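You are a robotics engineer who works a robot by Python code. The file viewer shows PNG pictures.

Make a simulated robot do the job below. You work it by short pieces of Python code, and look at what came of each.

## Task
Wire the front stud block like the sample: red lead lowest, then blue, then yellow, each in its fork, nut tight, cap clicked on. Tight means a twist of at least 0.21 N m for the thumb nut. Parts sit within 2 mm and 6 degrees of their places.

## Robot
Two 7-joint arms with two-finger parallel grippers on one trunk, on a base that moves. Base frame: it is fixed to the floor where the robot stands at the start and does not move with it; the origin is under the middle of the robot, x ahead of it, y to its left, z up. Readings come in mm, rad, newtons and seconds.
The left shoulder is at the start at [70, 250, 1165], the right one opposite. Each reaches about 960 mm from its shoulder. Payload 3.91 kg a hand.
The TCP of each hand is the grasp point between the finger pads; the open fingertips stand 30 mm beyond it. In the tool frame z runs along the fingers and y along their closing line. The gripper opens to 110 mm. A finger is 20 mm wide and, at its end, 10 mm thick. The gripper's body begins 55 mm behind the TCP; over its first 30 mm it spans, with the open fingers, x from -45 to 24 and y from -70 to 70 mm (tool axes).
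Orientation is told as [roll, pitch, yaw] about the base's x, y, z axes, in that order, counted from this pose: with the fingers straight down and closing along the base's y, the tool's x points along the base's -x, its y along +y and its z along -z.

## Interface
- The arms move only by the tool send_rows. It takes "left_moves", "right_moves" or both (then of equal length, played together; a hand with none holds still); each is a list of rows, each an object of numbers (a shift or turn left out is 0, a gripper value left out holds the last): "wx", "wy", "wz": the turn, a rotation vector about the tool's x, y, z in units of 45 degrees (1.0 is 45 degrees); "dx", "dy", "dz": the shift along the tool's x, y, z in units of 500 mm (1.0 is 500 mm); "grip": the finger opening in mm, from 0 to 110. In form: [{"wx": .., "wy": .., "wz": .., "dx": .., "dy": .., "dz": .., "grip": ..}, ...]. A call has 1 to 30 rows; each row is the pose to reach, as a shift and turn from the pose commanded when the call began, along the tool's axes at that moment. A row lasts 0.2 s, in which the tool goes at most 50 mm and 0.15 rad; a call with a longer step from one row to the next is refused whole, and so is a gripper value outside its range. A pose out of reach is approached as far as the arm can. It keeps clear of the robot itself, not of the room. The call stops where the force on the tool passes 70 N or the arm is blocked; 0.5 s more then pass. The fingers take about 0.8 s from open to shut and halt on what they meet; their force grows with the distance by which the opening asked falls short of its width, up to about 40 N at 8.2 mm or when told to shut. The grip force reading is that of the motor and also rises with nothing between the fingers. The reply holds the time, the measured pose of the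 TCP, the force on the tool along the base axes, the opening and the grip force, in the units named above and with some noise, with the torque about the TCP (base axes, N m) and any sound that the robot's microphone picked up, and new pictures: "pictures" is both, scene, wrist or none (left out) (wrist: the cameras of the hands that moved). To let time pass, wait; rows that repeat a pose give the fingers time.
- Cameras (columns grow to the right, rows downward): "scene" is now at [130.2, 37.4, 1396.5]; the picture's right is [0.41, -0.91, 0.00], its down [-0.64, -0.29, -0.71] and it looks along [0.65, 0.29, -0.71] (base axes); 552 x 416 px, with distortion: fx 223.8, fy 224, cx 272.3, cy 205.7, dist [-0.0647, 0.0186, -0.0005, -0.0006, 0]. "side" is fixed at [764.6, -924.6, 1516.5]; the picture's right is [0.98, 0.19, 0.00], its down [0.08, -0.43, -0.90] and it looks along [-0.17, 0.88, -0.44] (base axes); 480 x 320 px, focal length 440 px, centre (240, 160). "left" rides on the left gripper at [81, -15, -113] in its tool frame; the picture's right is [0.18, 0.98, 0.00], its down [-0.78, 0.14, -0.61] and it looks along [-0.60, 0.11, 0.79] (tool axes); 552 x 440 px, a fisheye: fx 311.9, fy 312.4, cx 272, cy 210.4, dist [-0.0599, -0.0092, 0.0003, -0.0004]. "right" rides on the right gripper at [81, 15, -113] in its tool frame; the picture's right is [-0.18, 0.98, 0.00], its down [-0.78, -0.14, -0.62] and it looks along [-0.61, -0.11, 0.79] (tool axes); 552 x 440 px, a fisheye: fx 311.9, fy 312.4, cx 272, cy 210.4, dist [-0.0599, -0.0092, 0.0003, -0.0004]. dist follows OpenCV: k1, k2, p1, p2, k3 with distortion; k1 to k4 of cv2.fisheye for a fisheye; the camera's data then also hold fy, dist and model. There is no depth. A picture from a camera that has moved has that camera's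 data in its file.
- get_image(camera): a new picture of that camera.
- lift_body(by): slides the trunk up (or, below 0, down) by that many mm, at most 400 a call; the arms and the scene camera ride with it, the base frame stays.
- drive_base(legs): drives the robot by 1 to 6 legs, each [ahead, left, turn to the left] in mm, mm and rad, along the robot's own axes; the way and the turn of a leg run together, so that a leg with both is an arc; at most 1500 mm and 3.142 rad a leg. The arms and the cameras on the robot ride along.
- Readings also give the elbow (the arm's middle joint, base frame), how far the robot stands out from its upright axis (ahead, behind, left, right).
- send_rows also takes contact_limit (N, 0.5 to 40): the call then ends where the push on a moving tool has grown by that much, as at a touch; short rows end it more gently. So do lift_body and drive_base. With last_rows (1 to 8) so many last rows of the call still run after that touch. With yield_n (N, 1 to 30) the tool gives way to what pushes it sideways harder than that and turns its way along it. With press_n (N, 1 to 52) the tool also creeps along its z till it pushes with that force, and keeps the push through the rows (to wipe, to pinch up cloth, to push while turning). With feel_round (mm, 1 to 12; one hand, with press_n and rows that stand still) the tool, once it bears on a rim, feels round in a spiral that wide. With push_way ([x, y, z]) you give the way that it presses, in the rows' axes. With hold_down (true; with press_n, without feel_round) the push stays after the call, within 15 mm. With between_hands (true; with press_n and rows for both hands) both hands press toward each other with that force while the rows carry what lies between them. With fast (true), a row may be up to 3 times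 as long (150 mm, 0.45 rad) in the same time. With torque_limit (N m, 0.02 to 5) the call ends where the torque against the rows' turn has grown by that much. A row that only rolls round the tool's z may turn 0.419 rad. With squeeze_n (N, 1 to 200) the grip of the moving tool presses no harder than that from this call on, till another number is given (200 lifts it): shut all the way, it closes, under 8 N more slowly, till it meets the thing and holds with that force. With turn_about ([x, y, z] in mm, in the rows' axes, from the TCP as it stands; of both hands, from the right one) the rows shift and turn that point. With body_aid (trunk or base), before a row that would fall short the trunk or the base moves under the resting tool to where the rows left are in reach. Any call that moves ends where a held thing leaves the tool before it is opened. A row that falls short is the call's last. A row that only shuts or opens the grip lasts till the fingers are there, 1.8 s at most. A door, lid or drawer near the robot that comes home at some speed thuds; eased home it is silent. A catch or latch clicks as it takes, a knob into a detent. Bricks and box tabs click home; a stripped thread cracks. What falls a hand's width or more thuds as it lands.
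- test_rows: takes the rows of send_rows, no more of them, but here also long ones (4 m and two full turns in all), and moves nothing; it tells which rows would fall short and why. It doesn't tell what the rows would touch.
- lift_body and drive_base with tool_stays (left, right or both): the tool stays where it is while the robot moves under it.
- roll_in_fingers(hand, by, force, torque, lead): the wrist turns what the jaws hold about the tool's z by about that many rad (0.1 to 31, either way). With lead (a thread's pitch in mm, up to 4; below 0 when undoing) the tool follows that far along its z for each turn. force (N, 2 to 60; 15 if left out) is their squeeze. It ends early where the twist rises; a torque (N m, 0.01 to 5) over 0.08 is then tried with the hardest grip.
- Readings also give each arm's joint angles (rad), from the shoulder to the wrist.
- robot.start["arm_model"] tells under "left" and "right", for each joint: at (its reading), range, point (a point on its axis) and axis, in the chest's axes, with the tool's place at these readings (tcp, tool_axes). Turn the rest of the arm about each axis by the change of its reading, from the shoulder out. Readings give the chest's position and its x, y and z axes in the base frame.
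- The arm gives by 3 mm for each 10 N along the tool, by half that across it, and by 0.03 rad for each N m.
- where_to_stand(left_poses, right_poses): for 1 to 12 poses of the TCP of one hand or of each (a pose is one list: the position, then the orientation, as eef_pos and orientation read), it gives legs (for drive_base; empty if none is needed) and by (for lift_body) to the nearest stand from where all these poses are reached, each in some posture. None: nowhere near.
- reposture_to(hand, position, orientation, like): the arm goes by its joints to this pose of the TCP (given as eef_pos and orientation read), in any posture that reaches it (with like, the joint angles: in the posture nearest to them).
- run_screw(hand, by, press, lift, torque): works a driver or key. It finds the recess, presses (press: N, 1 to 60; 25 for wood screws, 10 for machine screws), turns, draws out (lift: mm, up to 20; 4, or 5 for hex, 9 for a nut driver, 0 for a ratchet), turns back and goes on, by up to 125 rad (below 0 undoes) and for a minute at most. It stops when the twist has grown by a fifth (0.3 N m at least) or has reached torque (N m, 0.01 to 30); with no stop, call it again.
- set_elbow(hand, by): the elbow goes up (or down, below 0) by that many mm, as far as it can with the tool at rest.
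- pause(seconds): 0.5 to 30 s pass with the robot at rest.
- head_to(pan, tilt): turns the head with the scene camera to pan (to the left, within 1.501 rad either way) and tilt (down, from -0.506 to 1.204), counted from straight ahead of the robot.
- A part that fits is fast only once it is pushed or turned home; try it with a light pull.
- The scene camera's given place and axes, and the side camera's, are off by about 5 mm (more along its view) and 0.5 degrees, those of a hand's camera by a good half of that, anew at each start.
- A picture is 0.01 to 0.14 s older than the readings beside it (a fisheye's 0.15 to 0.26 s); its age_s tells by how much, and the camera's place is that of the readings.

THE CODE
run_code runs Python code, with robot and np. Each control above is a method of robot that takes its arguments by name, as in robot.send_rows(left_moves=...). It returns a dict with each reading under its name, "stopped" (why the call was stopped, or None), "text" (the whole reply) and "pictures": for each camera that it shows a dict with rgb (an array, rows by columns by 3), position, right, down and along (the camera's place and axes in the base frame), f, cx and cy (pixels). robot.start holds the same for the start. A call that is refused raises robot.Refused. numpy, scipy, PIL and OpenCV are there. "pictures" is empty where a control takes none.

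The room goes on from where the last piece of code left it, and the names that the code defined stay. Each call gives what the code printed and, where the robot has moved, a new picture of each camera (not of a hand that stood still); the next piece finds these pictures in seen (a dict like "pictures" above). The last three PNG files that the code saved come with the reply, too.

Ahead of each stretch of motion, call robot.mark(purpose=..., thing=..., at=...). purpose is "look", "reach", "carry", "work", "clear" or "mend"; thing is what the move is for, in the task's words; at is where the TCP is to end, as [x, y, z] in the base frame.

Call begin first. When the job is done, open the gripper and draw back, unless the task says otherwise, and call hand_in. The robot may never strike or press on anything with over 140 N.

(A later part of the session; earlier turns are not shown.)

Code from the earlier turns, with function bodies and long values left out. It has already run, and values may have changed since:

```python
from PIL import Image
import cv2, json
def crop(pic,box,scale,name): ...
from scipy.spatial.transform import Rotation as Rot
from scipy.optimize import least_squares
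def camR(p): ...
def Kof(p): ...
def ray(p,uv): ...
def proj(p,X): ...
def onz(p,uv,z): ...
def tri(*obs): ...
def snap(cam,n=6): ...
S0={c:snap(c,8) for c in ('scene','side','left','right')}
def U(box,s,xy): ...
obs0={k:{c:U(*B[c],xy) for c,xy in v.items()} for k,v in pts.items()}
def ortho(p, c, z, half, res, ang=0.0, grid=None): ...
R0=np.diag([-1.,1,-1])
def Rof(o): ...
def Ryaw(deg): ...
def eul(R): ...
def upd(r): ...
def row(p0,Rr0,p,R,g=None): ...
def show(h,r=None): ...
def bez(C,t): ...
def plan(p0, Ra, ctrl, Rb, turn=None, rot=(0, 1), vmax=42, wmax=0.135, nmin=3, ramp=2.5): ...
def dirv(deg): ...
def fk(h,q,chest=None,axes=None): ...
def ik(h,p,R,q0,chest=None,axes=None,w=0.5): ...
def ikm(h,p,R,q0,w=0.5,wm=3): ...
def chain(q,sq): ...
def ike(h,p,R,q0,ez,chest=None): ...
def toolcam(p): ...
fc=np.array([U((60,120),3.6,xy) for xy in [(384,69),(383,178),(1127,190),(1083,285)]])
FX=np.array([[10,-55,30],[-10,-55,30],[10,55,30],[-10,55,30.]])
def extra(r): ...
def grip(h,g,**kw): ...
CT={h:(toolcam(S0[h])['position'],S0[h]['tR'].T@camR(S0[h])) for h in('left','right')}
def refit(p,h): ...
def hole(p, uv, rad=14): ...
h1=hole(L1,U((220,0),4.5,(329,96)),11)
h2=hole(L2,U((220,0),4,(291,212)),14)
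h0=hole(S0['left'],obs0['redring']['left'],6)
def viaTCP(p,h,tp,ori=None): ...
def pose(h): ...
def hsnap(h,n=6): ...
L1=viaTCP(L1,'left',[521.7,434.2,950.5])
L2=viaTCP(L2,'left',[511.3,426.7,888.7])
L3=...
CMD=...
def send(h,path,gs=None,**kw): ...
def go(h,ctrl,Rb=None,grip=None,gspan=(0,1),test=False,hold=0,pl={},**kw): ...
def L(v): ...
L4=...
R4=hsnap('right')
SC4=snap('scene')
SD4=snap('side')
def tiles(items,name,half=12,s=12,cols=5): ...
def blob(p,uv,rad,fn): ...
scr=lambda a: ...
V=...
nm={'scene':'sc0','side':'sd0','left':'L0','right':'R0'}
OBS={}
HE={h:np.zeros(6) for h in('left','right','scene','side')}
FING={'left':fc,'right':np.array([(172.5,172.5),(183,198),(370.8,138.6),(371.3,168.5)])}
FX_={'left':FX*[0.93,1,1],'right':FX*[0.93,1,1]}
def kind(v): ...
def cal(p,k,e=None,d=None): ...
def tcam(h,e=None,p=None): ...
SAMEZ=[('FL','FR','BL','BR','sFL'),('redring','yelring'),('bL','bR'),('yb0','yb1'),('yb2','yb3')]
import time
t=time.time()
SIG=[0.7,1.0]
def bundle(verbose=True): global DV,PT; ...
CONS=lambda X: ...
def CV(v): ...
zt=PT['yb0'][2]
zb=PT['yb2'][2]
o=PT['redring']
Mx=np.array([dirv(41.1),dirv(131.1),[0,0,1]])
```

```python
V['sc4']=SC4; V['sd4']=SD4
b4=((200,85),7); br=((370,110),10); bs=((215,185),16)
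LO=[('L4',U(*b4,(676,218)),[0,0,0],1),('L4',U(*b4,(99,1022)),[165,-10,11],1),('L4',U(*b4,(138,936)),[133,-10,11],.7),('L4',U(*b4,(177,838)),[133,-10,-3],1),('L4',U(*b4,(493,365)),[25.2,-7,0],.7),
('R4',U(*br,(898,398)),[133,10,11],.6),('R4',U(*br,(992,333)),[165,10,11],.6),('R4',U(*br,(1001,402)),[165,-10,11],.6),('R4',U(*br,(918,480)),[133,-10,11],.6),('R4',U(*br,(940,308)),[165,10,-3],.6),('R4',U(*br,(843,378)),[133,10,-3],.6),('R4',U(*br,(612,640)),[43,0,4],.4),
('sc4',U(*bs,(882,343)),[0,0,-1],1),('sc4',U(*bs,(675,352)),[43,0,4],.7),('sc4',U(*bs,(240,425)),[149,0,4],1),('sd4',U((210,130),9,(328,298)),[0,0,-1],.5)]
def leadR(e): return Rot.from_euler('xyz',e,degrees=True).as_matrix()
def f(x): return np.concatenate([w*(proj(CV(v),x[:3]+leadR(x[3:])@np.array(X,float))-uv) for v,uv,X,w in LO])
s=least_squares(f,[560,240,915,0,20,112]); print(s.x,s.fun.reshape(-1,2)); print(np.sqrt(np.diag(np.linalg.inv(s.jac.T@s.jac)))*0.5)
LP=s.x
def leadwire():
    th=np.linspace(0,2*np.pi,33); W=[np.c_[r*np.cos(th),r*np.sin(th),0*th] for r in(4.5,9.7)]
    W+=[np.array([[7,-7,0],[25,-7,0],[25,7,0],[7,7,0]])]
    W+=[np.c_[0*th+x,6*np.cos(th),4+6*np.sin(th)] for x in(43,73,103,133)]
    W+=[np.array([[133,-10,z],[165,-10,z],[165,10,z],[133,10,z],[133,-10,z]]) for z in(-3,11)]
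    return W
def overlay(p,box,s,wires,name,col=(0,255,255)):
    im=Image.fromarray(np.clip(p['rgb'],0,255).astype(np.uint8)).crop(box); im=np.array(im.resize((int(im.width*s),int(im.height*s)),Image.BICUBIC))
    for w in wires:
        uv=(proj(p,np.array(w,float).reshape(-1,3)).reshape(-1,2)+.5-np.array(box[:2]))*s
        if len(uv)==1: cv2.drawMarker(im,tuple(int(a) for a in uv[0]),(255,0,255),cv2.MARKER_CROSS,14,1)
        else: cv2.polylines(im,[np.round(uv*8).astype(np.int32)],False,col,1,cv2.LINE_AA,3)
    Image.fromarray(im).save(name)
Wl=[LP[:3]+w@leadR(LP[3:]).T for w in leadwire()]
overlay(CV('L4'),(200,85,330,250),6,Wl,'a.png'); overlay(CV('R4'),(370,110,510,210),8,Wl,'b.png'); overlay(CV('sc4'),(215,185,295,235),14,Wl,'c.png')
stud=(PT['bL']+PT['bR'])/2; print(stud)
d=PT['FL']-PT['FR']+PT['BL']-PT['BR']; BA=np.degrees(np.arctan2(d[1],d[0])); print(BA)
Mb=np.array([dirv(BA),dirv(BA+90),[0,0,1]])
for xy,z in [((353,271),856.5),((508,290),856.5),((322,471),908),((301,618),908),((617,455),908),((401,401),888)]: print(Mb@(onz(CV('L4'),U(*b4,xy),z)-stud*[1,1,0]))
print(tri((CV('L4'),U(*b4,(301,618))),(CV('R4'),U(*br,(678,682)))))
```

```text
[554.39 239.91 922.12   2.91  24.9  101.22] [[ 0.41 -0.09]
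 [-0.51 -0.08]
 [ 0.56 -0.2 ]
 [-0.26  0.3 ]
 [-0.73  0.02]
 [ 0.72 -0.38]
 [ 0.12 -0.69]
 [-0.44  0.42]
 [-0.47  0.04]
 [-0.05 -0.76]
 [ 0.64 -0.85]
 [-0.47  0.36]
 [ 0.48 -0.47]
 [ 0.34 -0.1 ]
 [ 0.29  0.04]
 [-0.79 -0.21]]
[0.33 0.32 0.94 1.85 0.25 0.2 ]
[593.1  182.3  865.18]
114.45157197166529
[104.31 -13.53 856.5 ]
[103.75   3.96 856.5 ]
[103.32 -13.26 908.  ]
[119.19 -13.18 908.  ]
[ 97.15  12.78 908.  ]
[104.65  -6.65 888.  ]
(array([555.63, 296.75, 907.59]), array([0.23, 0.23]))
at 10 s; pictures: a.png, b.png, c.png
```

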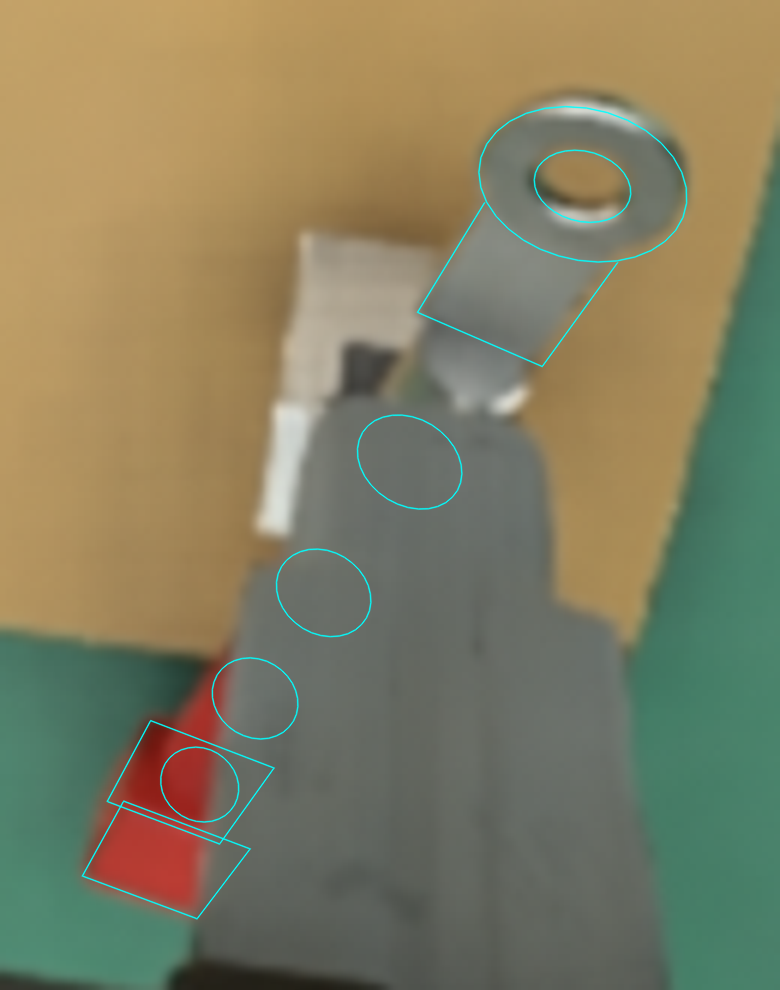

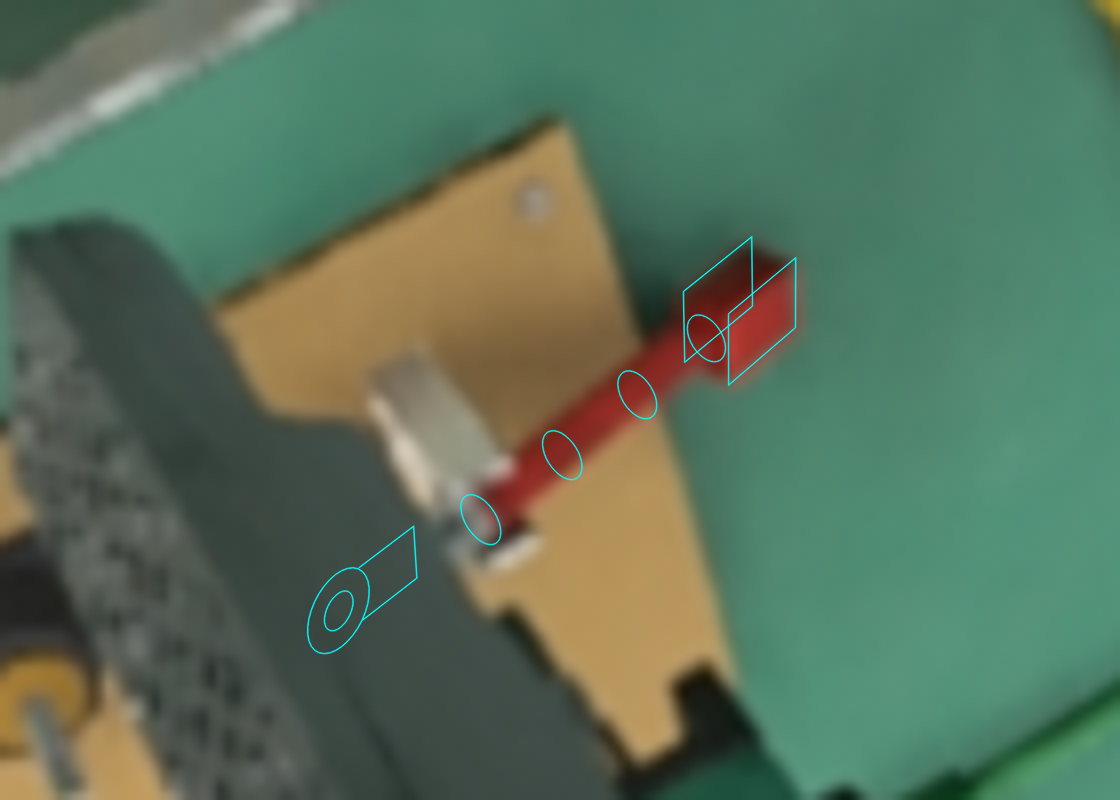

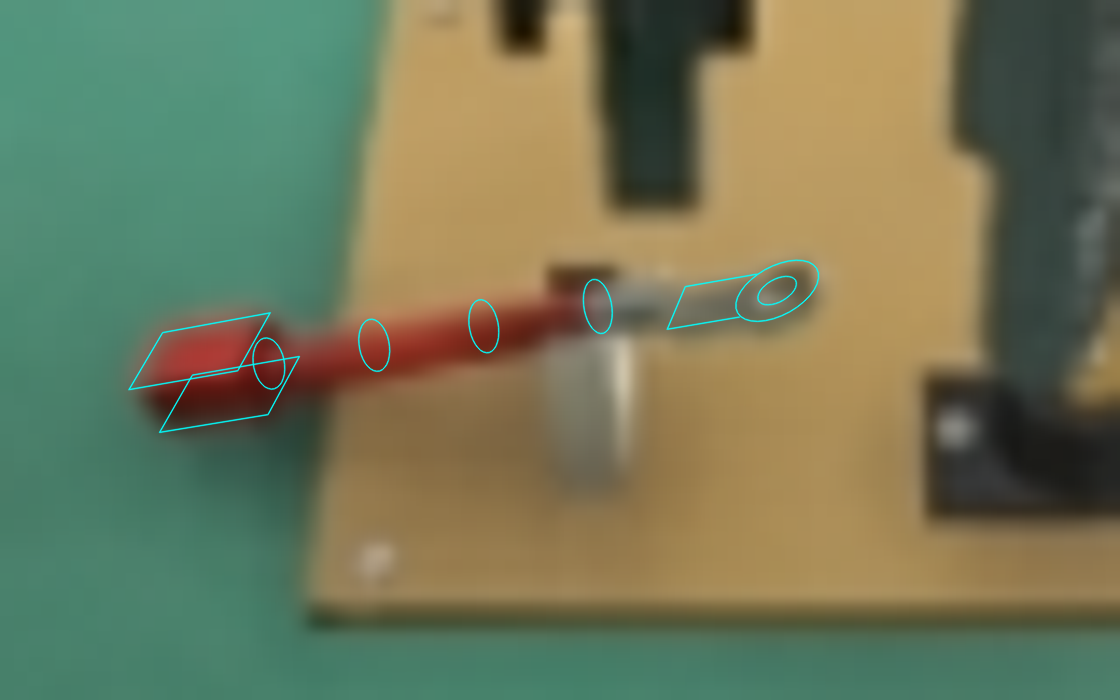

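```python
RL=leadR([0,LP[4],LP[5]]); Rg=RL@R0
pg=LP[:3]+RL@np.array([81,0,4+18.]); pre=pg+RL@np.array([0,0,26.])
print(pg,pre,np.degrees(eul(Rg)))
c=[[543,315,975],pre]
if go('left',c,Rg,test=2,pl=dict(vmax=30,wmax=0.11)):
    robot.mark(purpose='mend',thing='red lead',at=L(pg))
    go('left',c,Rg,grip=30,gspan=(0,.7),pl=dict(vmax=30,wmax=0.11))
    L5=hsnap('left'); V['L5']=L5; print(L5['tR'].T@(L5['raw']-L5['tp']))
    overlay(CV('L5'),(200,0,380,270),4.5,Wl,'a.png'); crop(L5,(200,0,380,270),4.5,'b.png')
```

```text
[538.29 321.06 907.97] [536.16 331.8  931.56] [  0.    24.9  101.22]
7 rows
every row is in reach
   [553.6  270.75 974.  ] 113.4
   [550.71 282.48 973.  ] 111.7
   [546.25 299.64 967.98] 109.0
   [542.24 313.81 958.75] 106.2
   [538.68 325.   945.32] 103.4
   [536.76 330.28 935.25] 101.8
   [536.16 331.8  931.56] 101.2
7 rows left t 12.2 pos [536.2, 332.9, 931.2] ori [  0.17  25.15 101.47] F [0.3, -0.6, -1.1] T [0.02, 0.02, -0.02] gap 30.2 gf 0.1 stop None
   q [0.876, 1.168, -0.88, 1.909, 1.637, -1.363, 2.393] elbow [207.2, 612.8, 1065.3]
   extra {"left joints allow a turn about the tool's z of": [5.236, -0.524]}
   meas-cmd [ 0.04  1.1  -0.36]
[  82.44  -13.11 -111.22]
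at 12 s; pictures: scene, left, side, a.png, b.png
```

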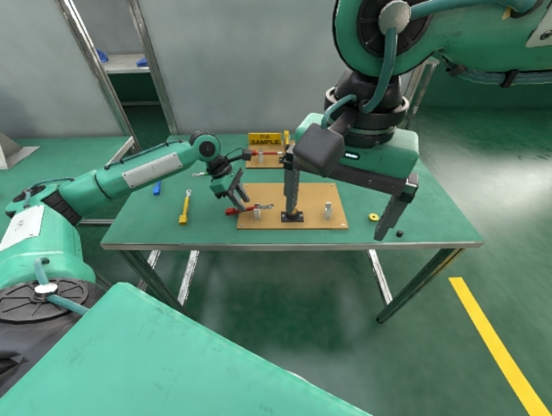

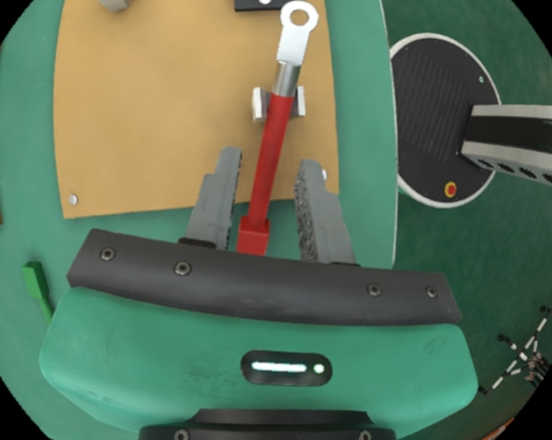

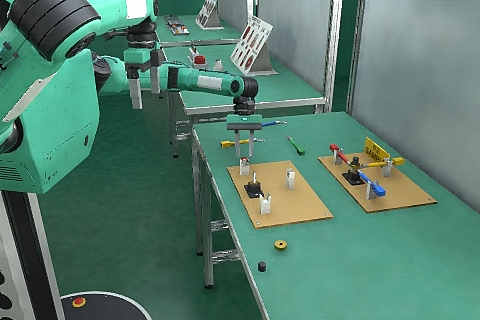

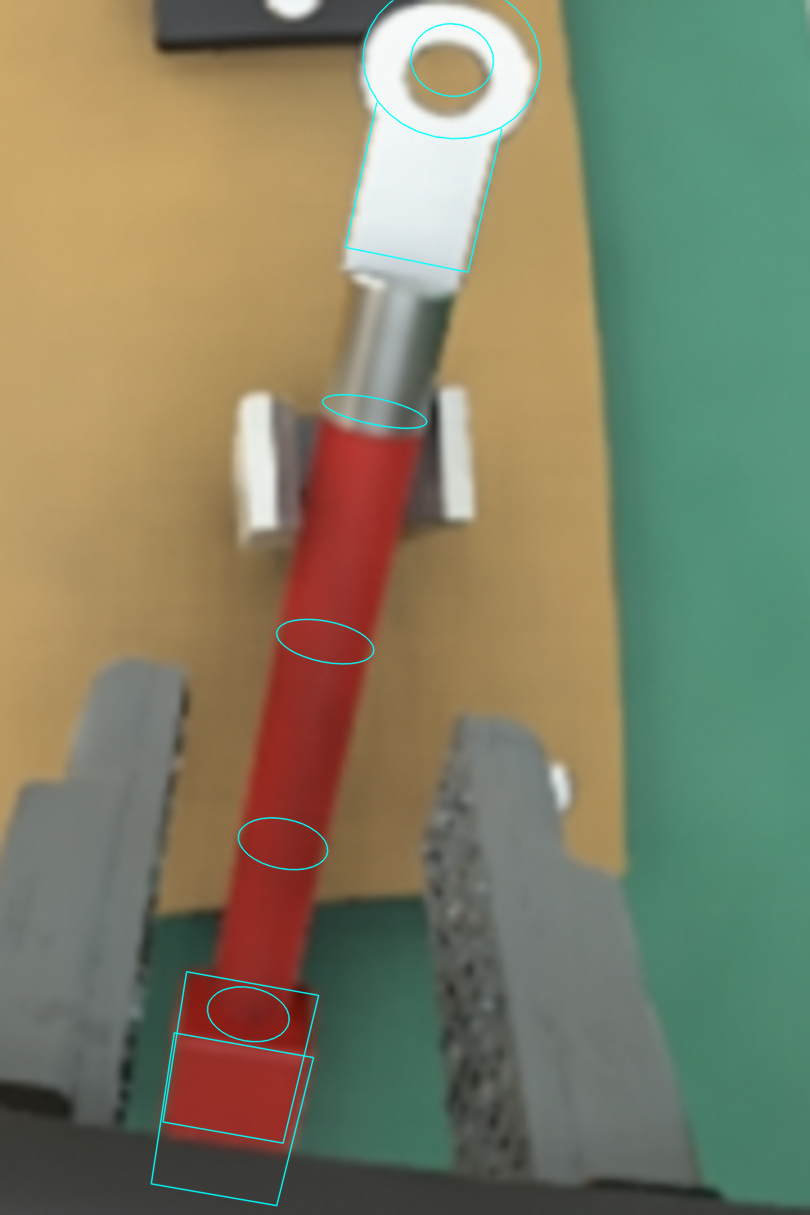

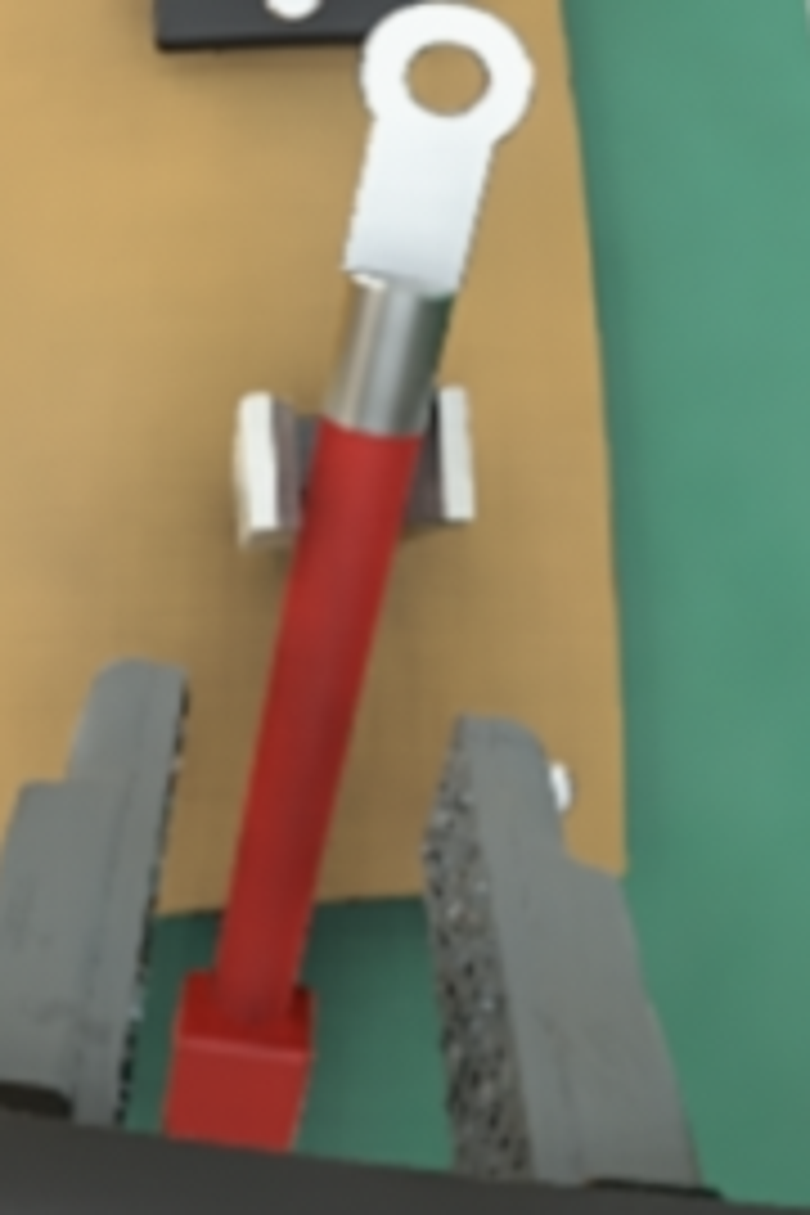

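```python
b5=((200,0),4.5); h5=hole(L5,U(*b5,(447,78)),14)
T5=tcam('left',None,L5)
LO5=[(h5[0],[0,0,0],2),(U(*b5,(343,268)),[25.2,-7,0],1),(U(*b5,(321,417)),[43,-6,4],1),(U(*b5,(421,432)),[43,6,4],1),(U(*b5,(175,1040)),[133,-10,11],1),(U(*b5,(313,1055)),[133,10,11],1),(U(*b5,(187,971)),[133,-10,-3],1),(U(*b5,(313,988)),[133,10,-3],1)]
def f(x): return np.concatenate([w*(proj(T5,x[:3]+R0@leadR(x[3:])@np.array(X,float))-uv) for uv,X,w in LO5]+[[x[3]/3,x[4]/1]])
s=least_squares(f,[80,0,48,0,0,0]); print(s.x,s.fun)
p0,Ra=CMD['left']; tg=p0+Ra@np.array([0,0,26.])
r=go('left',tg,pl=dict(vmax=9,ramp=1.5),contact_limit=4)
if not r['stopped']:
    grip('left',0,squeeze_n=30)
    L6=hsnap('left'); V['L6']=L6; crop(L6,(200,0,380,270),4.5,'a.png')
```

```text
[79.4   0.68 50.64 -0.5   0.14 -0.28] [-0.02  0.02 -0.38 -0.44 -0.04 -0.17  0.4   0.66  0.44 -1.13  0.21 -0.26 -0.75  0.49  0.15  0.83 -0.17  0.14]
5 rows left t 13.8 pos [539.4, 322.0, 909.6] ori [  0.17  24.92 101.47] F [-1.0, 0.4, -0.3] T [0.01, -0.02, 0.01] gap 30.2 gf 0.0 stop None
   q [0.85, 1.141, -0.899, 1.901, 1.597, -1.332, 2.398] elbow [214.4, 606.1, 1055.9]
   extra {"left joints allow a turn about the tool's z of": [5.236, -0.524]}
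   meas-cmd [1.11 0.94 1.63]
left t 14.9 pos [539.1, 322.0, 909.3] ori [  0.11  25.04 101.07] F [0.3, -1.2, 0.8] T [0.03, 0.04, -0.01] gap 10.3 gf 29.3 stop None
   q [0.848, 1.141, -0.899, 1.899, 1.599, -1.33, 2.389] elbow [215.1, 607.8, 1056.3]
   extra {'left_mean force': [0.02, -0.42, 0.17], 'right_mean force': [-0.14, -0.17, 0.26], "left joints allow a turn about the tool's z of": [5.236, -0.524]}
at 15 s; pictures: scene, left, side, a.png
```

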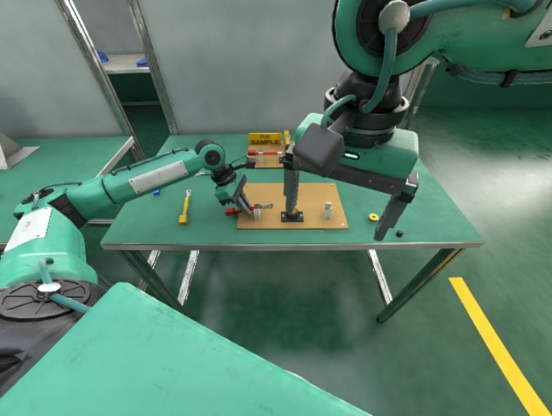

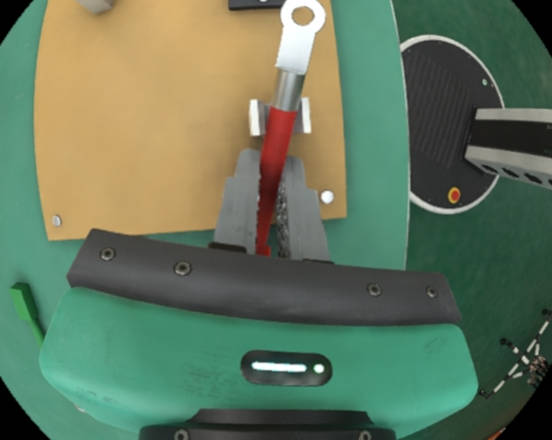

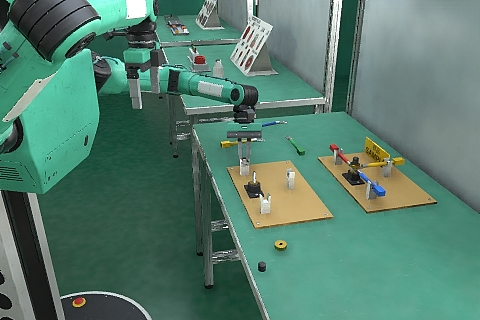

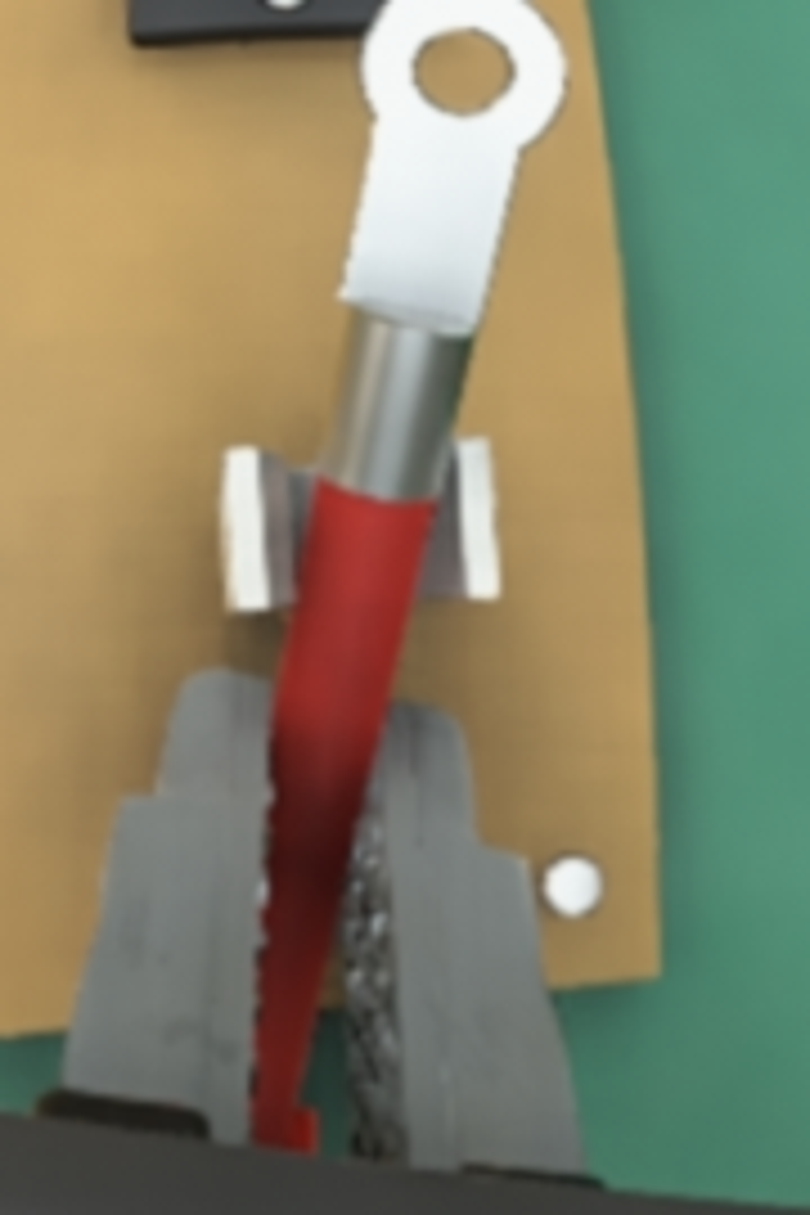

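```python
h6=hole(L6,U(*b5,(464,72)),16); rt=onz(tcam('left'),h6[0],25); print(rt,h6[:2])
tg=stud*[1,1,0]+[0,0,962]; Rt=Ryaw(114.45); tg[:2]-=(Rt@rt)[:2]
c=[[536,328,960],[545,295,972],tg]; pl=dict(vmax=24,wmax=0.08,rot=(0.08,0.9))
for p,R in plan(*CMD['left'],c,Rt,**pl): print(Mb@(p+R@rt-stud*[1,1,0]),Mb@(p+R@[0,0,30]-stud*[1,1,0]),Mb@(p+R@[-85,0,28]-stud*[1,1,0]))
if go('left',c,Rt,test=1,pl=pl):
    robot.mark(purpose='carry',thing='red lead',at=L([tg[0],tg[1],917]))
    go('left',c,Rt,pl=pl)
    L7=hsnap('left'); V['L7']=L7; crop(L7,(240,0,360,70),11,'a.png'); crop(snap('side'),(210,130,300,220),10,'b.png')
    R7=hsnap('right'); V['R7']=R7; crop(R7,(330,140,470,240),9,'c.png')
```

```text
[80.73 -0.22 25.  ] (array([302.46,  15.46]), (19.69157600402832, 22.868410110473633))
[ 67.94  11.36 923.54] [137.22  -4.7  885.01] [213.09 -22.54 851.04]
[ 68.26  11.26 936.11] [137.68  -4.72 897.8 ] [213.68 -22.46 864.07]
[ 63.9    9.5  948.07] [135.77  -4.8  913.84] [214.01 -20.61 884.56]
[ 58.67   7.43 950.97] [132.97  -4.79 921.42] [213.35 -18.25 897.22]
[ 53.21   5.33 951.2 ] [129.57  -4.62 926.45] [211.71 -15.56 907.44]
[ 47.37   3.26 949.99] [125.42  -4.27 930.14] [208.91 -12.55 916.38]
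[ 40.77   1.28 947.75] [120.12  -3.7  932.88] [204.54  -9.23 924.43]
[ 32.35  -0.47 944.58] [112.6   -2.81 934.74] [197.52  -5.52 931.64]
[ 16.75  -1.27 940.07] [ 97.46  -1.18 934.84] [182.47  -1.31 936.6 ]
[  4.17  -0.32 937.93] [ 84.89  -0.1  932.93] [169.89  -0.1  934.93]
[  0.   0. 937.] [ 80.73   0.22 932.  ] [165.73   0.22 934.  ]
11 rows
every row is in reach
11 rows left t 17.4 pos [558.4, 256.1, 962.0] ori [ -0.23   0.17 114.13] F [-0.2, 0.5, -0.4] T [-0.03, -0.02, 0.01] gap 10.2 gf 28.8 stop None
   q [1.155, 0.838, -1.059, 1.89, 1.356, -1.833, 2.944] elbow [333.1, 536.5, 1062.1]
   extra {"left joints allow a turn about the tool's z of": [5.934, 0.0]}
   meas-cmd [-1.09  0.4   0.  ]
at 17 s; pictures: scene, left, side, a.png, b.png, c.png
```

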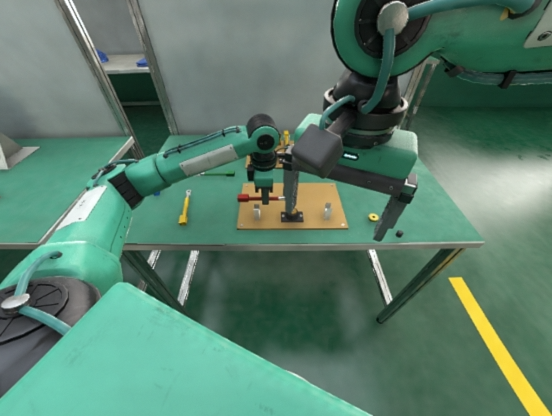

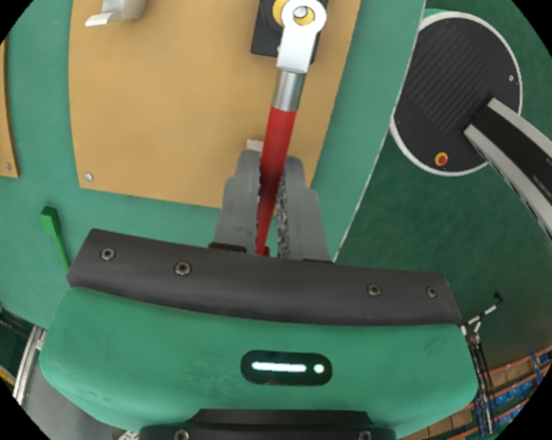

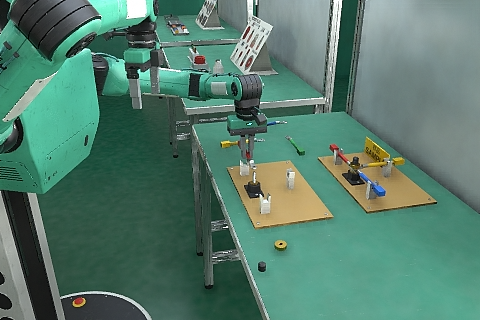

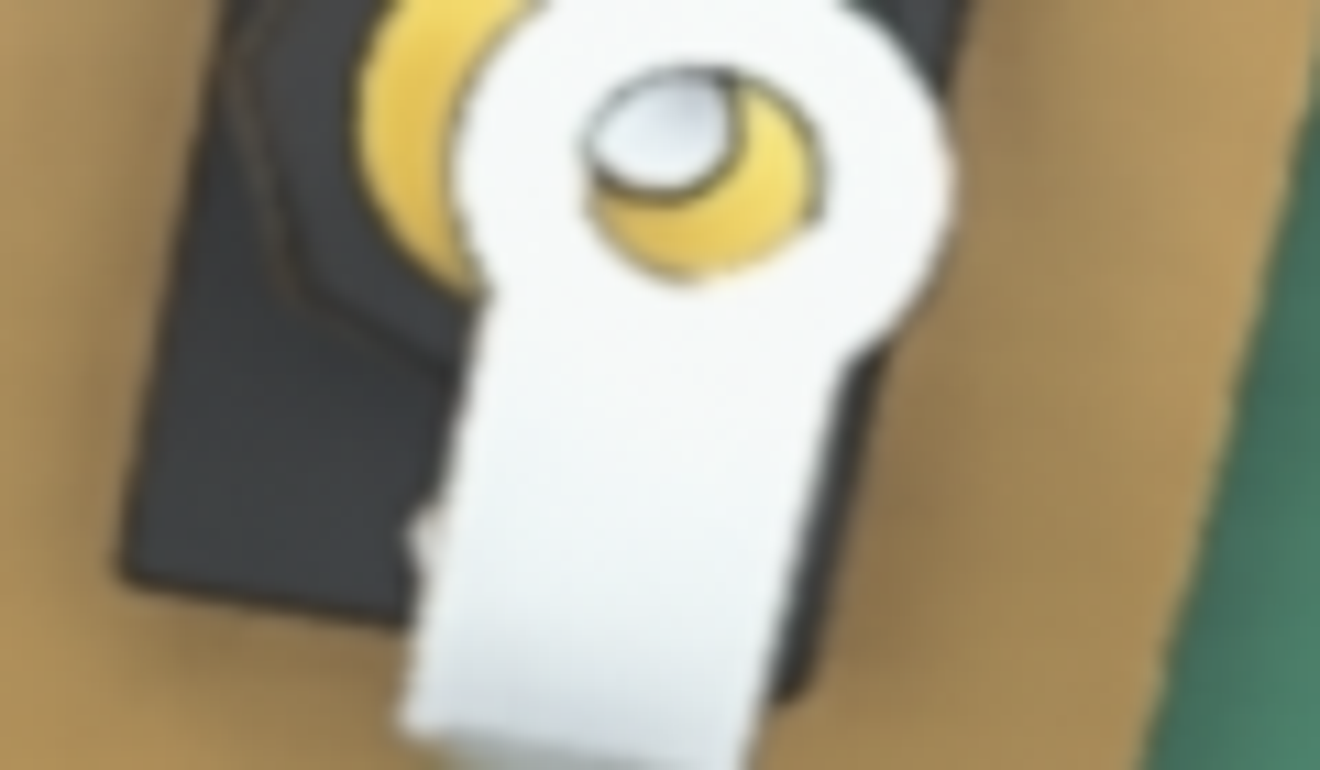

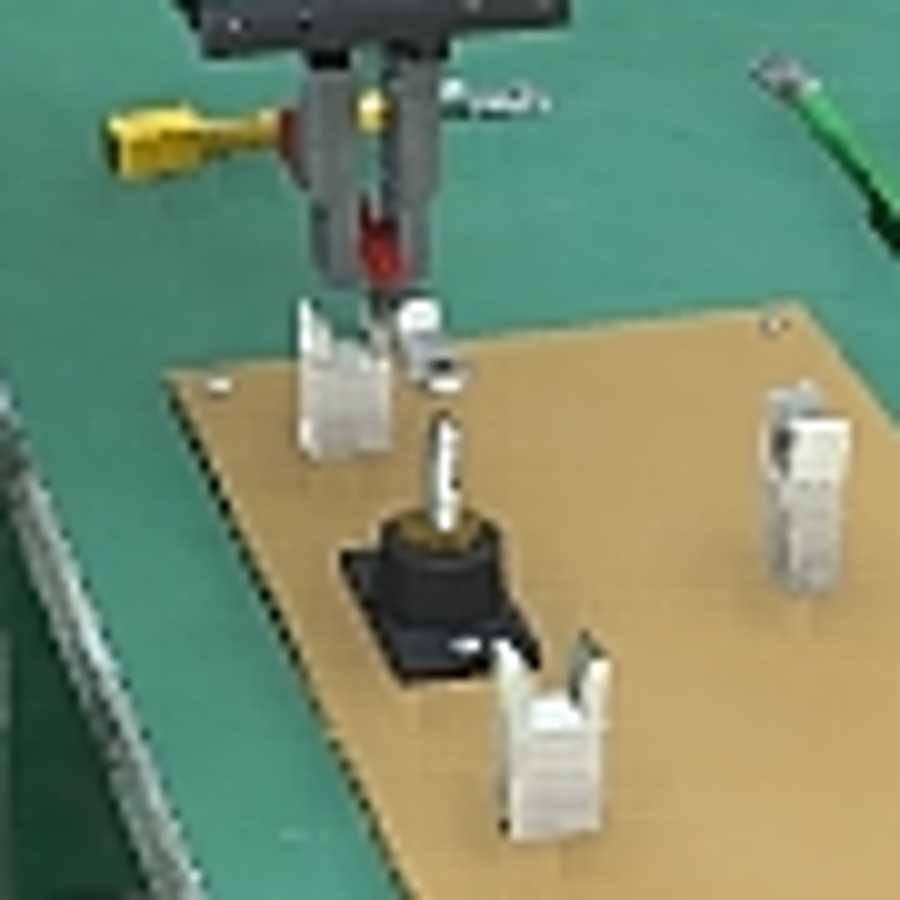

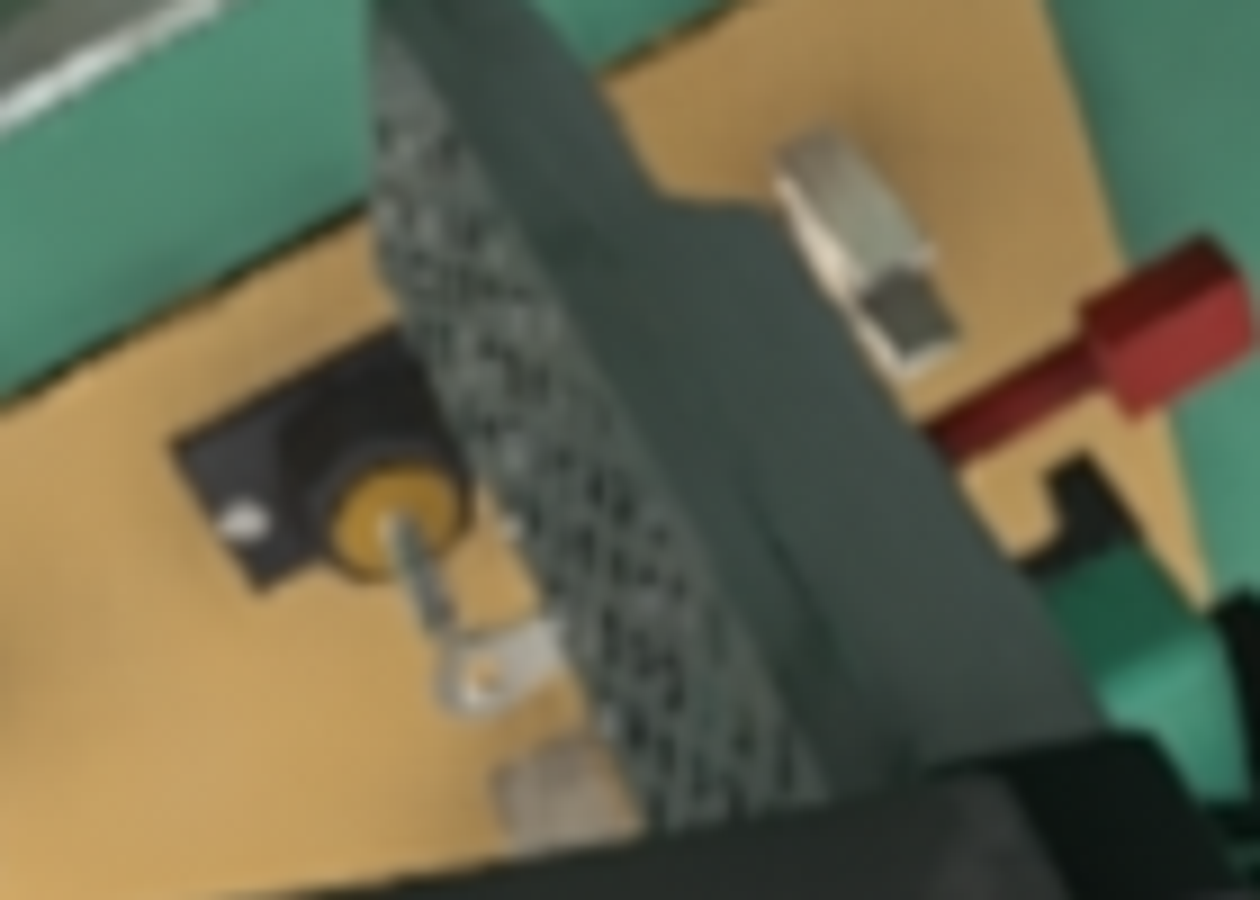

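```python
b7=((240,0),11); C7=cal(L7,'left')
rw=onz(C7,U(*b7,(704,173)),937); sw=onz(C7,U(*b7,(662,123)),923); print(rw,sw,sw-rw)
print(tri((C7,U(*b7,(704,173))),(cal(R7,'right'),U((330,140),9,(484,675)))),tri((C7,U(*b7,(662,123))),(cal(R7,'right'),U((330,140),9,(438,622)))))
def circ(c,r,n=33):
    th=np.linspace(0,2*np.pi,n); return np.array(c)+np.c_[r*np.cos(th),r*np.sin(th),0*th]
overlay(C7,(240,0,360,70),11,[circ(rw,4.4),circ(sw,3),circ([sw[0],sw[1],890],12)],'b.png')
tg=CMD['left'][0]+(sw-rw)*[1,1,0]+[0,0,-8.5]
go('left',tg,pl=dict(vmax=5,ramp=1,nmin=2),contact_limit=2.5)
L8=hsnap('left'); V['L8']=L8; crop(L8,(240,0,360,70),11,'a.png')
```

```text
[591.3  182.07 937.  ] [592.89 180.62 923.  ] [  1.59  -1.45 -14.  ]
(array([590.99, 183.81, 940.65]), array([1.7, 1.7])) (array([592.56, 181.17, 921.67]), array([0.66, 0.66]))
3 rows left t 18.4 pos [560.9, 253.8, 952.5] ori [ -0.23   0.23 114.13] F [0.7, -0.2, -0.5] T [0.04, 0.03, 0.0] gap 10.2 gf 28.7 stop None
   q [1.143, 0.833, -1.065, 1.883, 1.342, -1.819, 2.941] elbow [330.8, 533.0, 1057.9]
   extra {"left joints allow a turn about the tool's z of": [5.934, 0.0]}
   meas-cmd [-0.18 -0.45 -1.  ]
at 18 s; pictures: scene, left, side, b.png, a.png
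```

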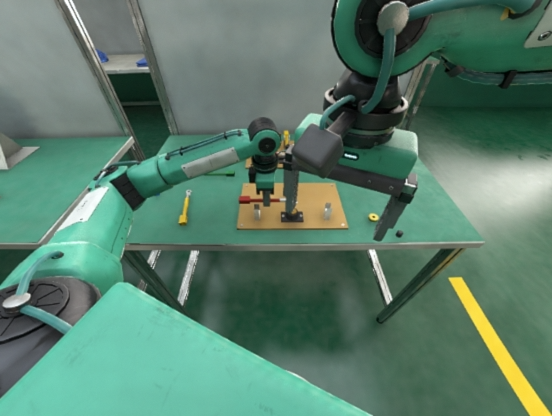

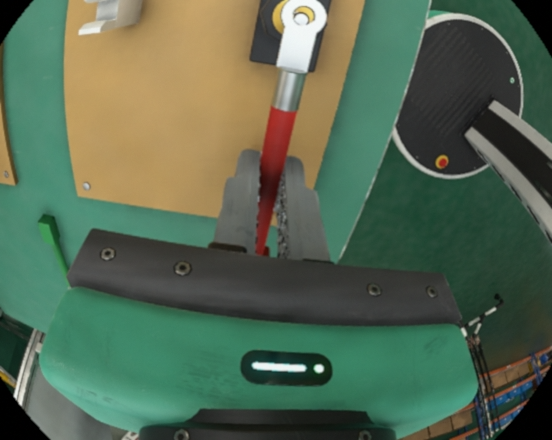

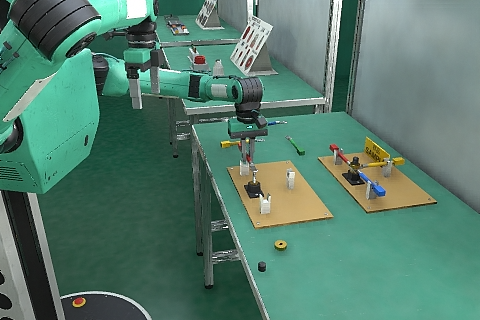

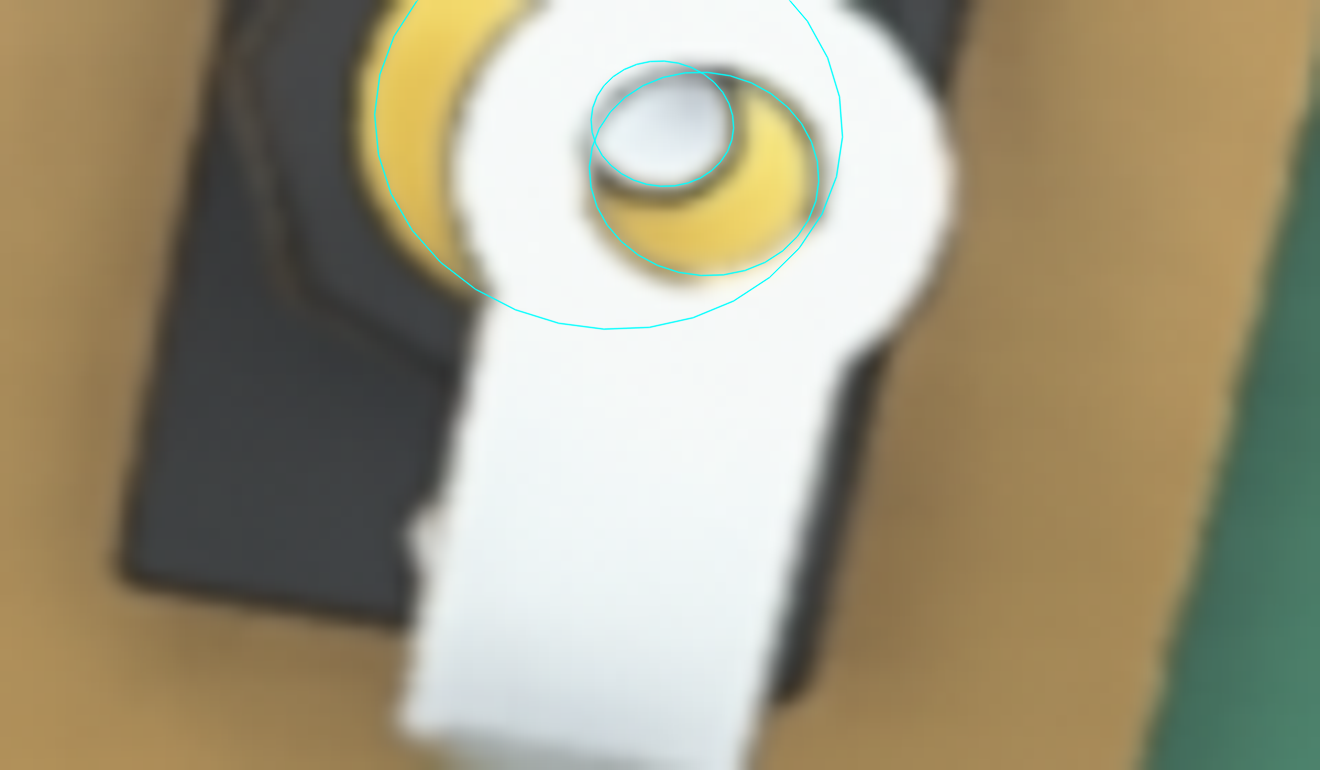

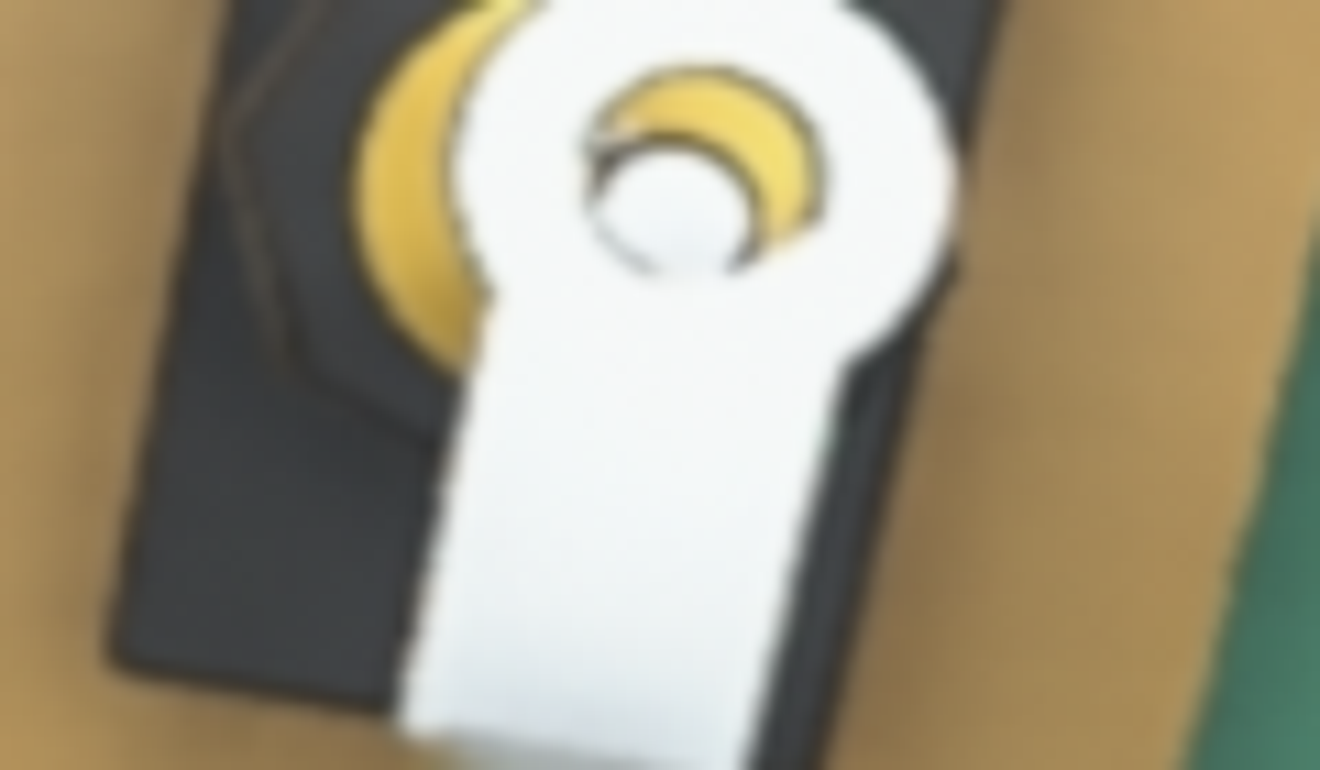

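```python
C8=cal(L8,'left')
rw=onz(C8,U(*b7,(704,173)),927.5); sw=onz(C8,U(*b7,(673,215)),922.5); print(rw,sw,sw-rw, L8['tp']+sw-rw)
print(L7['tR'].T@(L7['raw']-L7['tp']),L8['tR'].T@(L8['raw']-L8['tp']))
tg=np.array([560.5,255.4,952.5])
go('left',tg,pl=dict(vmax=5,ramp=1,nmin=2),contact_limit=2.5)
L9=hsnap('left'); V['L9']=L9; crop(L9,(240,0,360,70),11,'a.png'); print(L9['tR'].T@(L9['raw']-L9['tp']))
```

```text
[593.78 179.72 927.5 ] [593.23 181.78 922.5 ] [-0.55  2.06 -5.  ] [560.35 255.86 947.5 ]
[  80.22  -14.81 -112.1 ] [  80.78  -13.1  -113.41]
2 rows left t 19.1 pos [560.0, 256.0, 951.6] ori [ -0.23   0.23 114.13] F [-0.3, 0.3, -1.2] T [-0.02, -0.04, 0.01] gap 10.2 gf 28.9 stop None
   q [1.14, 0.836, -1.065, 1.885, 1.342, -1.815, 2.937] elbow [331.9, 536.5, 1057.7]
   extra {"left joints allow a turn about the tool's z of": [5.934, 0.0]}
   meas-cmd [-0.5  0.6 -0.9]
[  80.24  -13.1  -112.84]
at 19 s; pictures: scene, side, a.png
```

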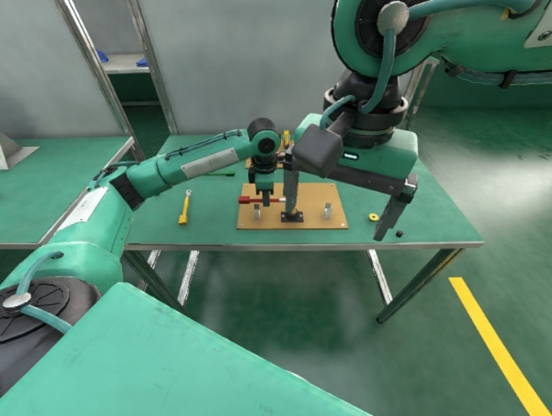

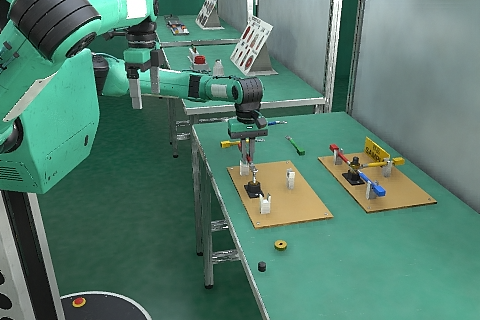

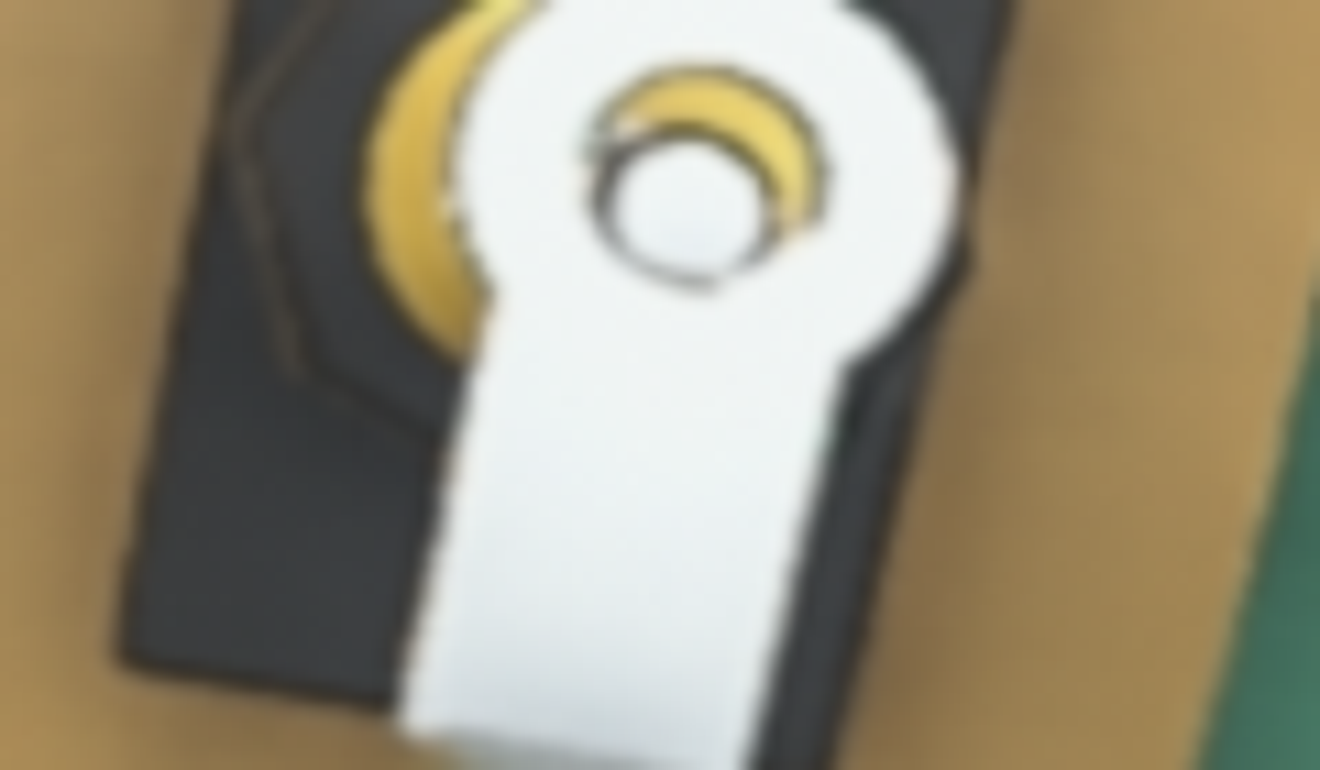

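```python
time.sleep(1.0)
ims=[]
for i in range(3):
    p=robot.get_image(camera='left')['pictures']['left']; print(p['position'],p['age_s'],L9['raw']); time.sleep(.3)
L9b=hsnap('left'); crop(L9b,(240,0,360,70),11,'a.png')
crop(snap('side'),(235,150,275,205),18,'b.png'); crop(snap('right'),(355,180,405,225),20,'c.png')
for p in (L7,L8,L9): print(p['raw'],p['tp'],np.degrees(eul(p['tR'])))
```

```text
[ 603.9  188.5 1065. ] 0.19 [ 603.9  188.5 1065. ]
[ 603.9  188.5 1065. ] 0.19 [ 603.9  188.5 1065. ]
[ 603.9  188.5 1065. ] 0.19 [ 603.9  188.5 1065. ]
[ 603.9  188.9 1074.4] [558.4 256.1 962. ] [ -0.3    0.16 114.01]
[ 605.3  185.7 1066.3] [560.9 253.8 952.5] [ -0.15   0.25 114.04]
[ 603.9  188.5 1065. ] [560.  256.  951.6] [ -0.27   0.36 114.06]
at 19 s; pictures: a.png, b.png, c.png
```

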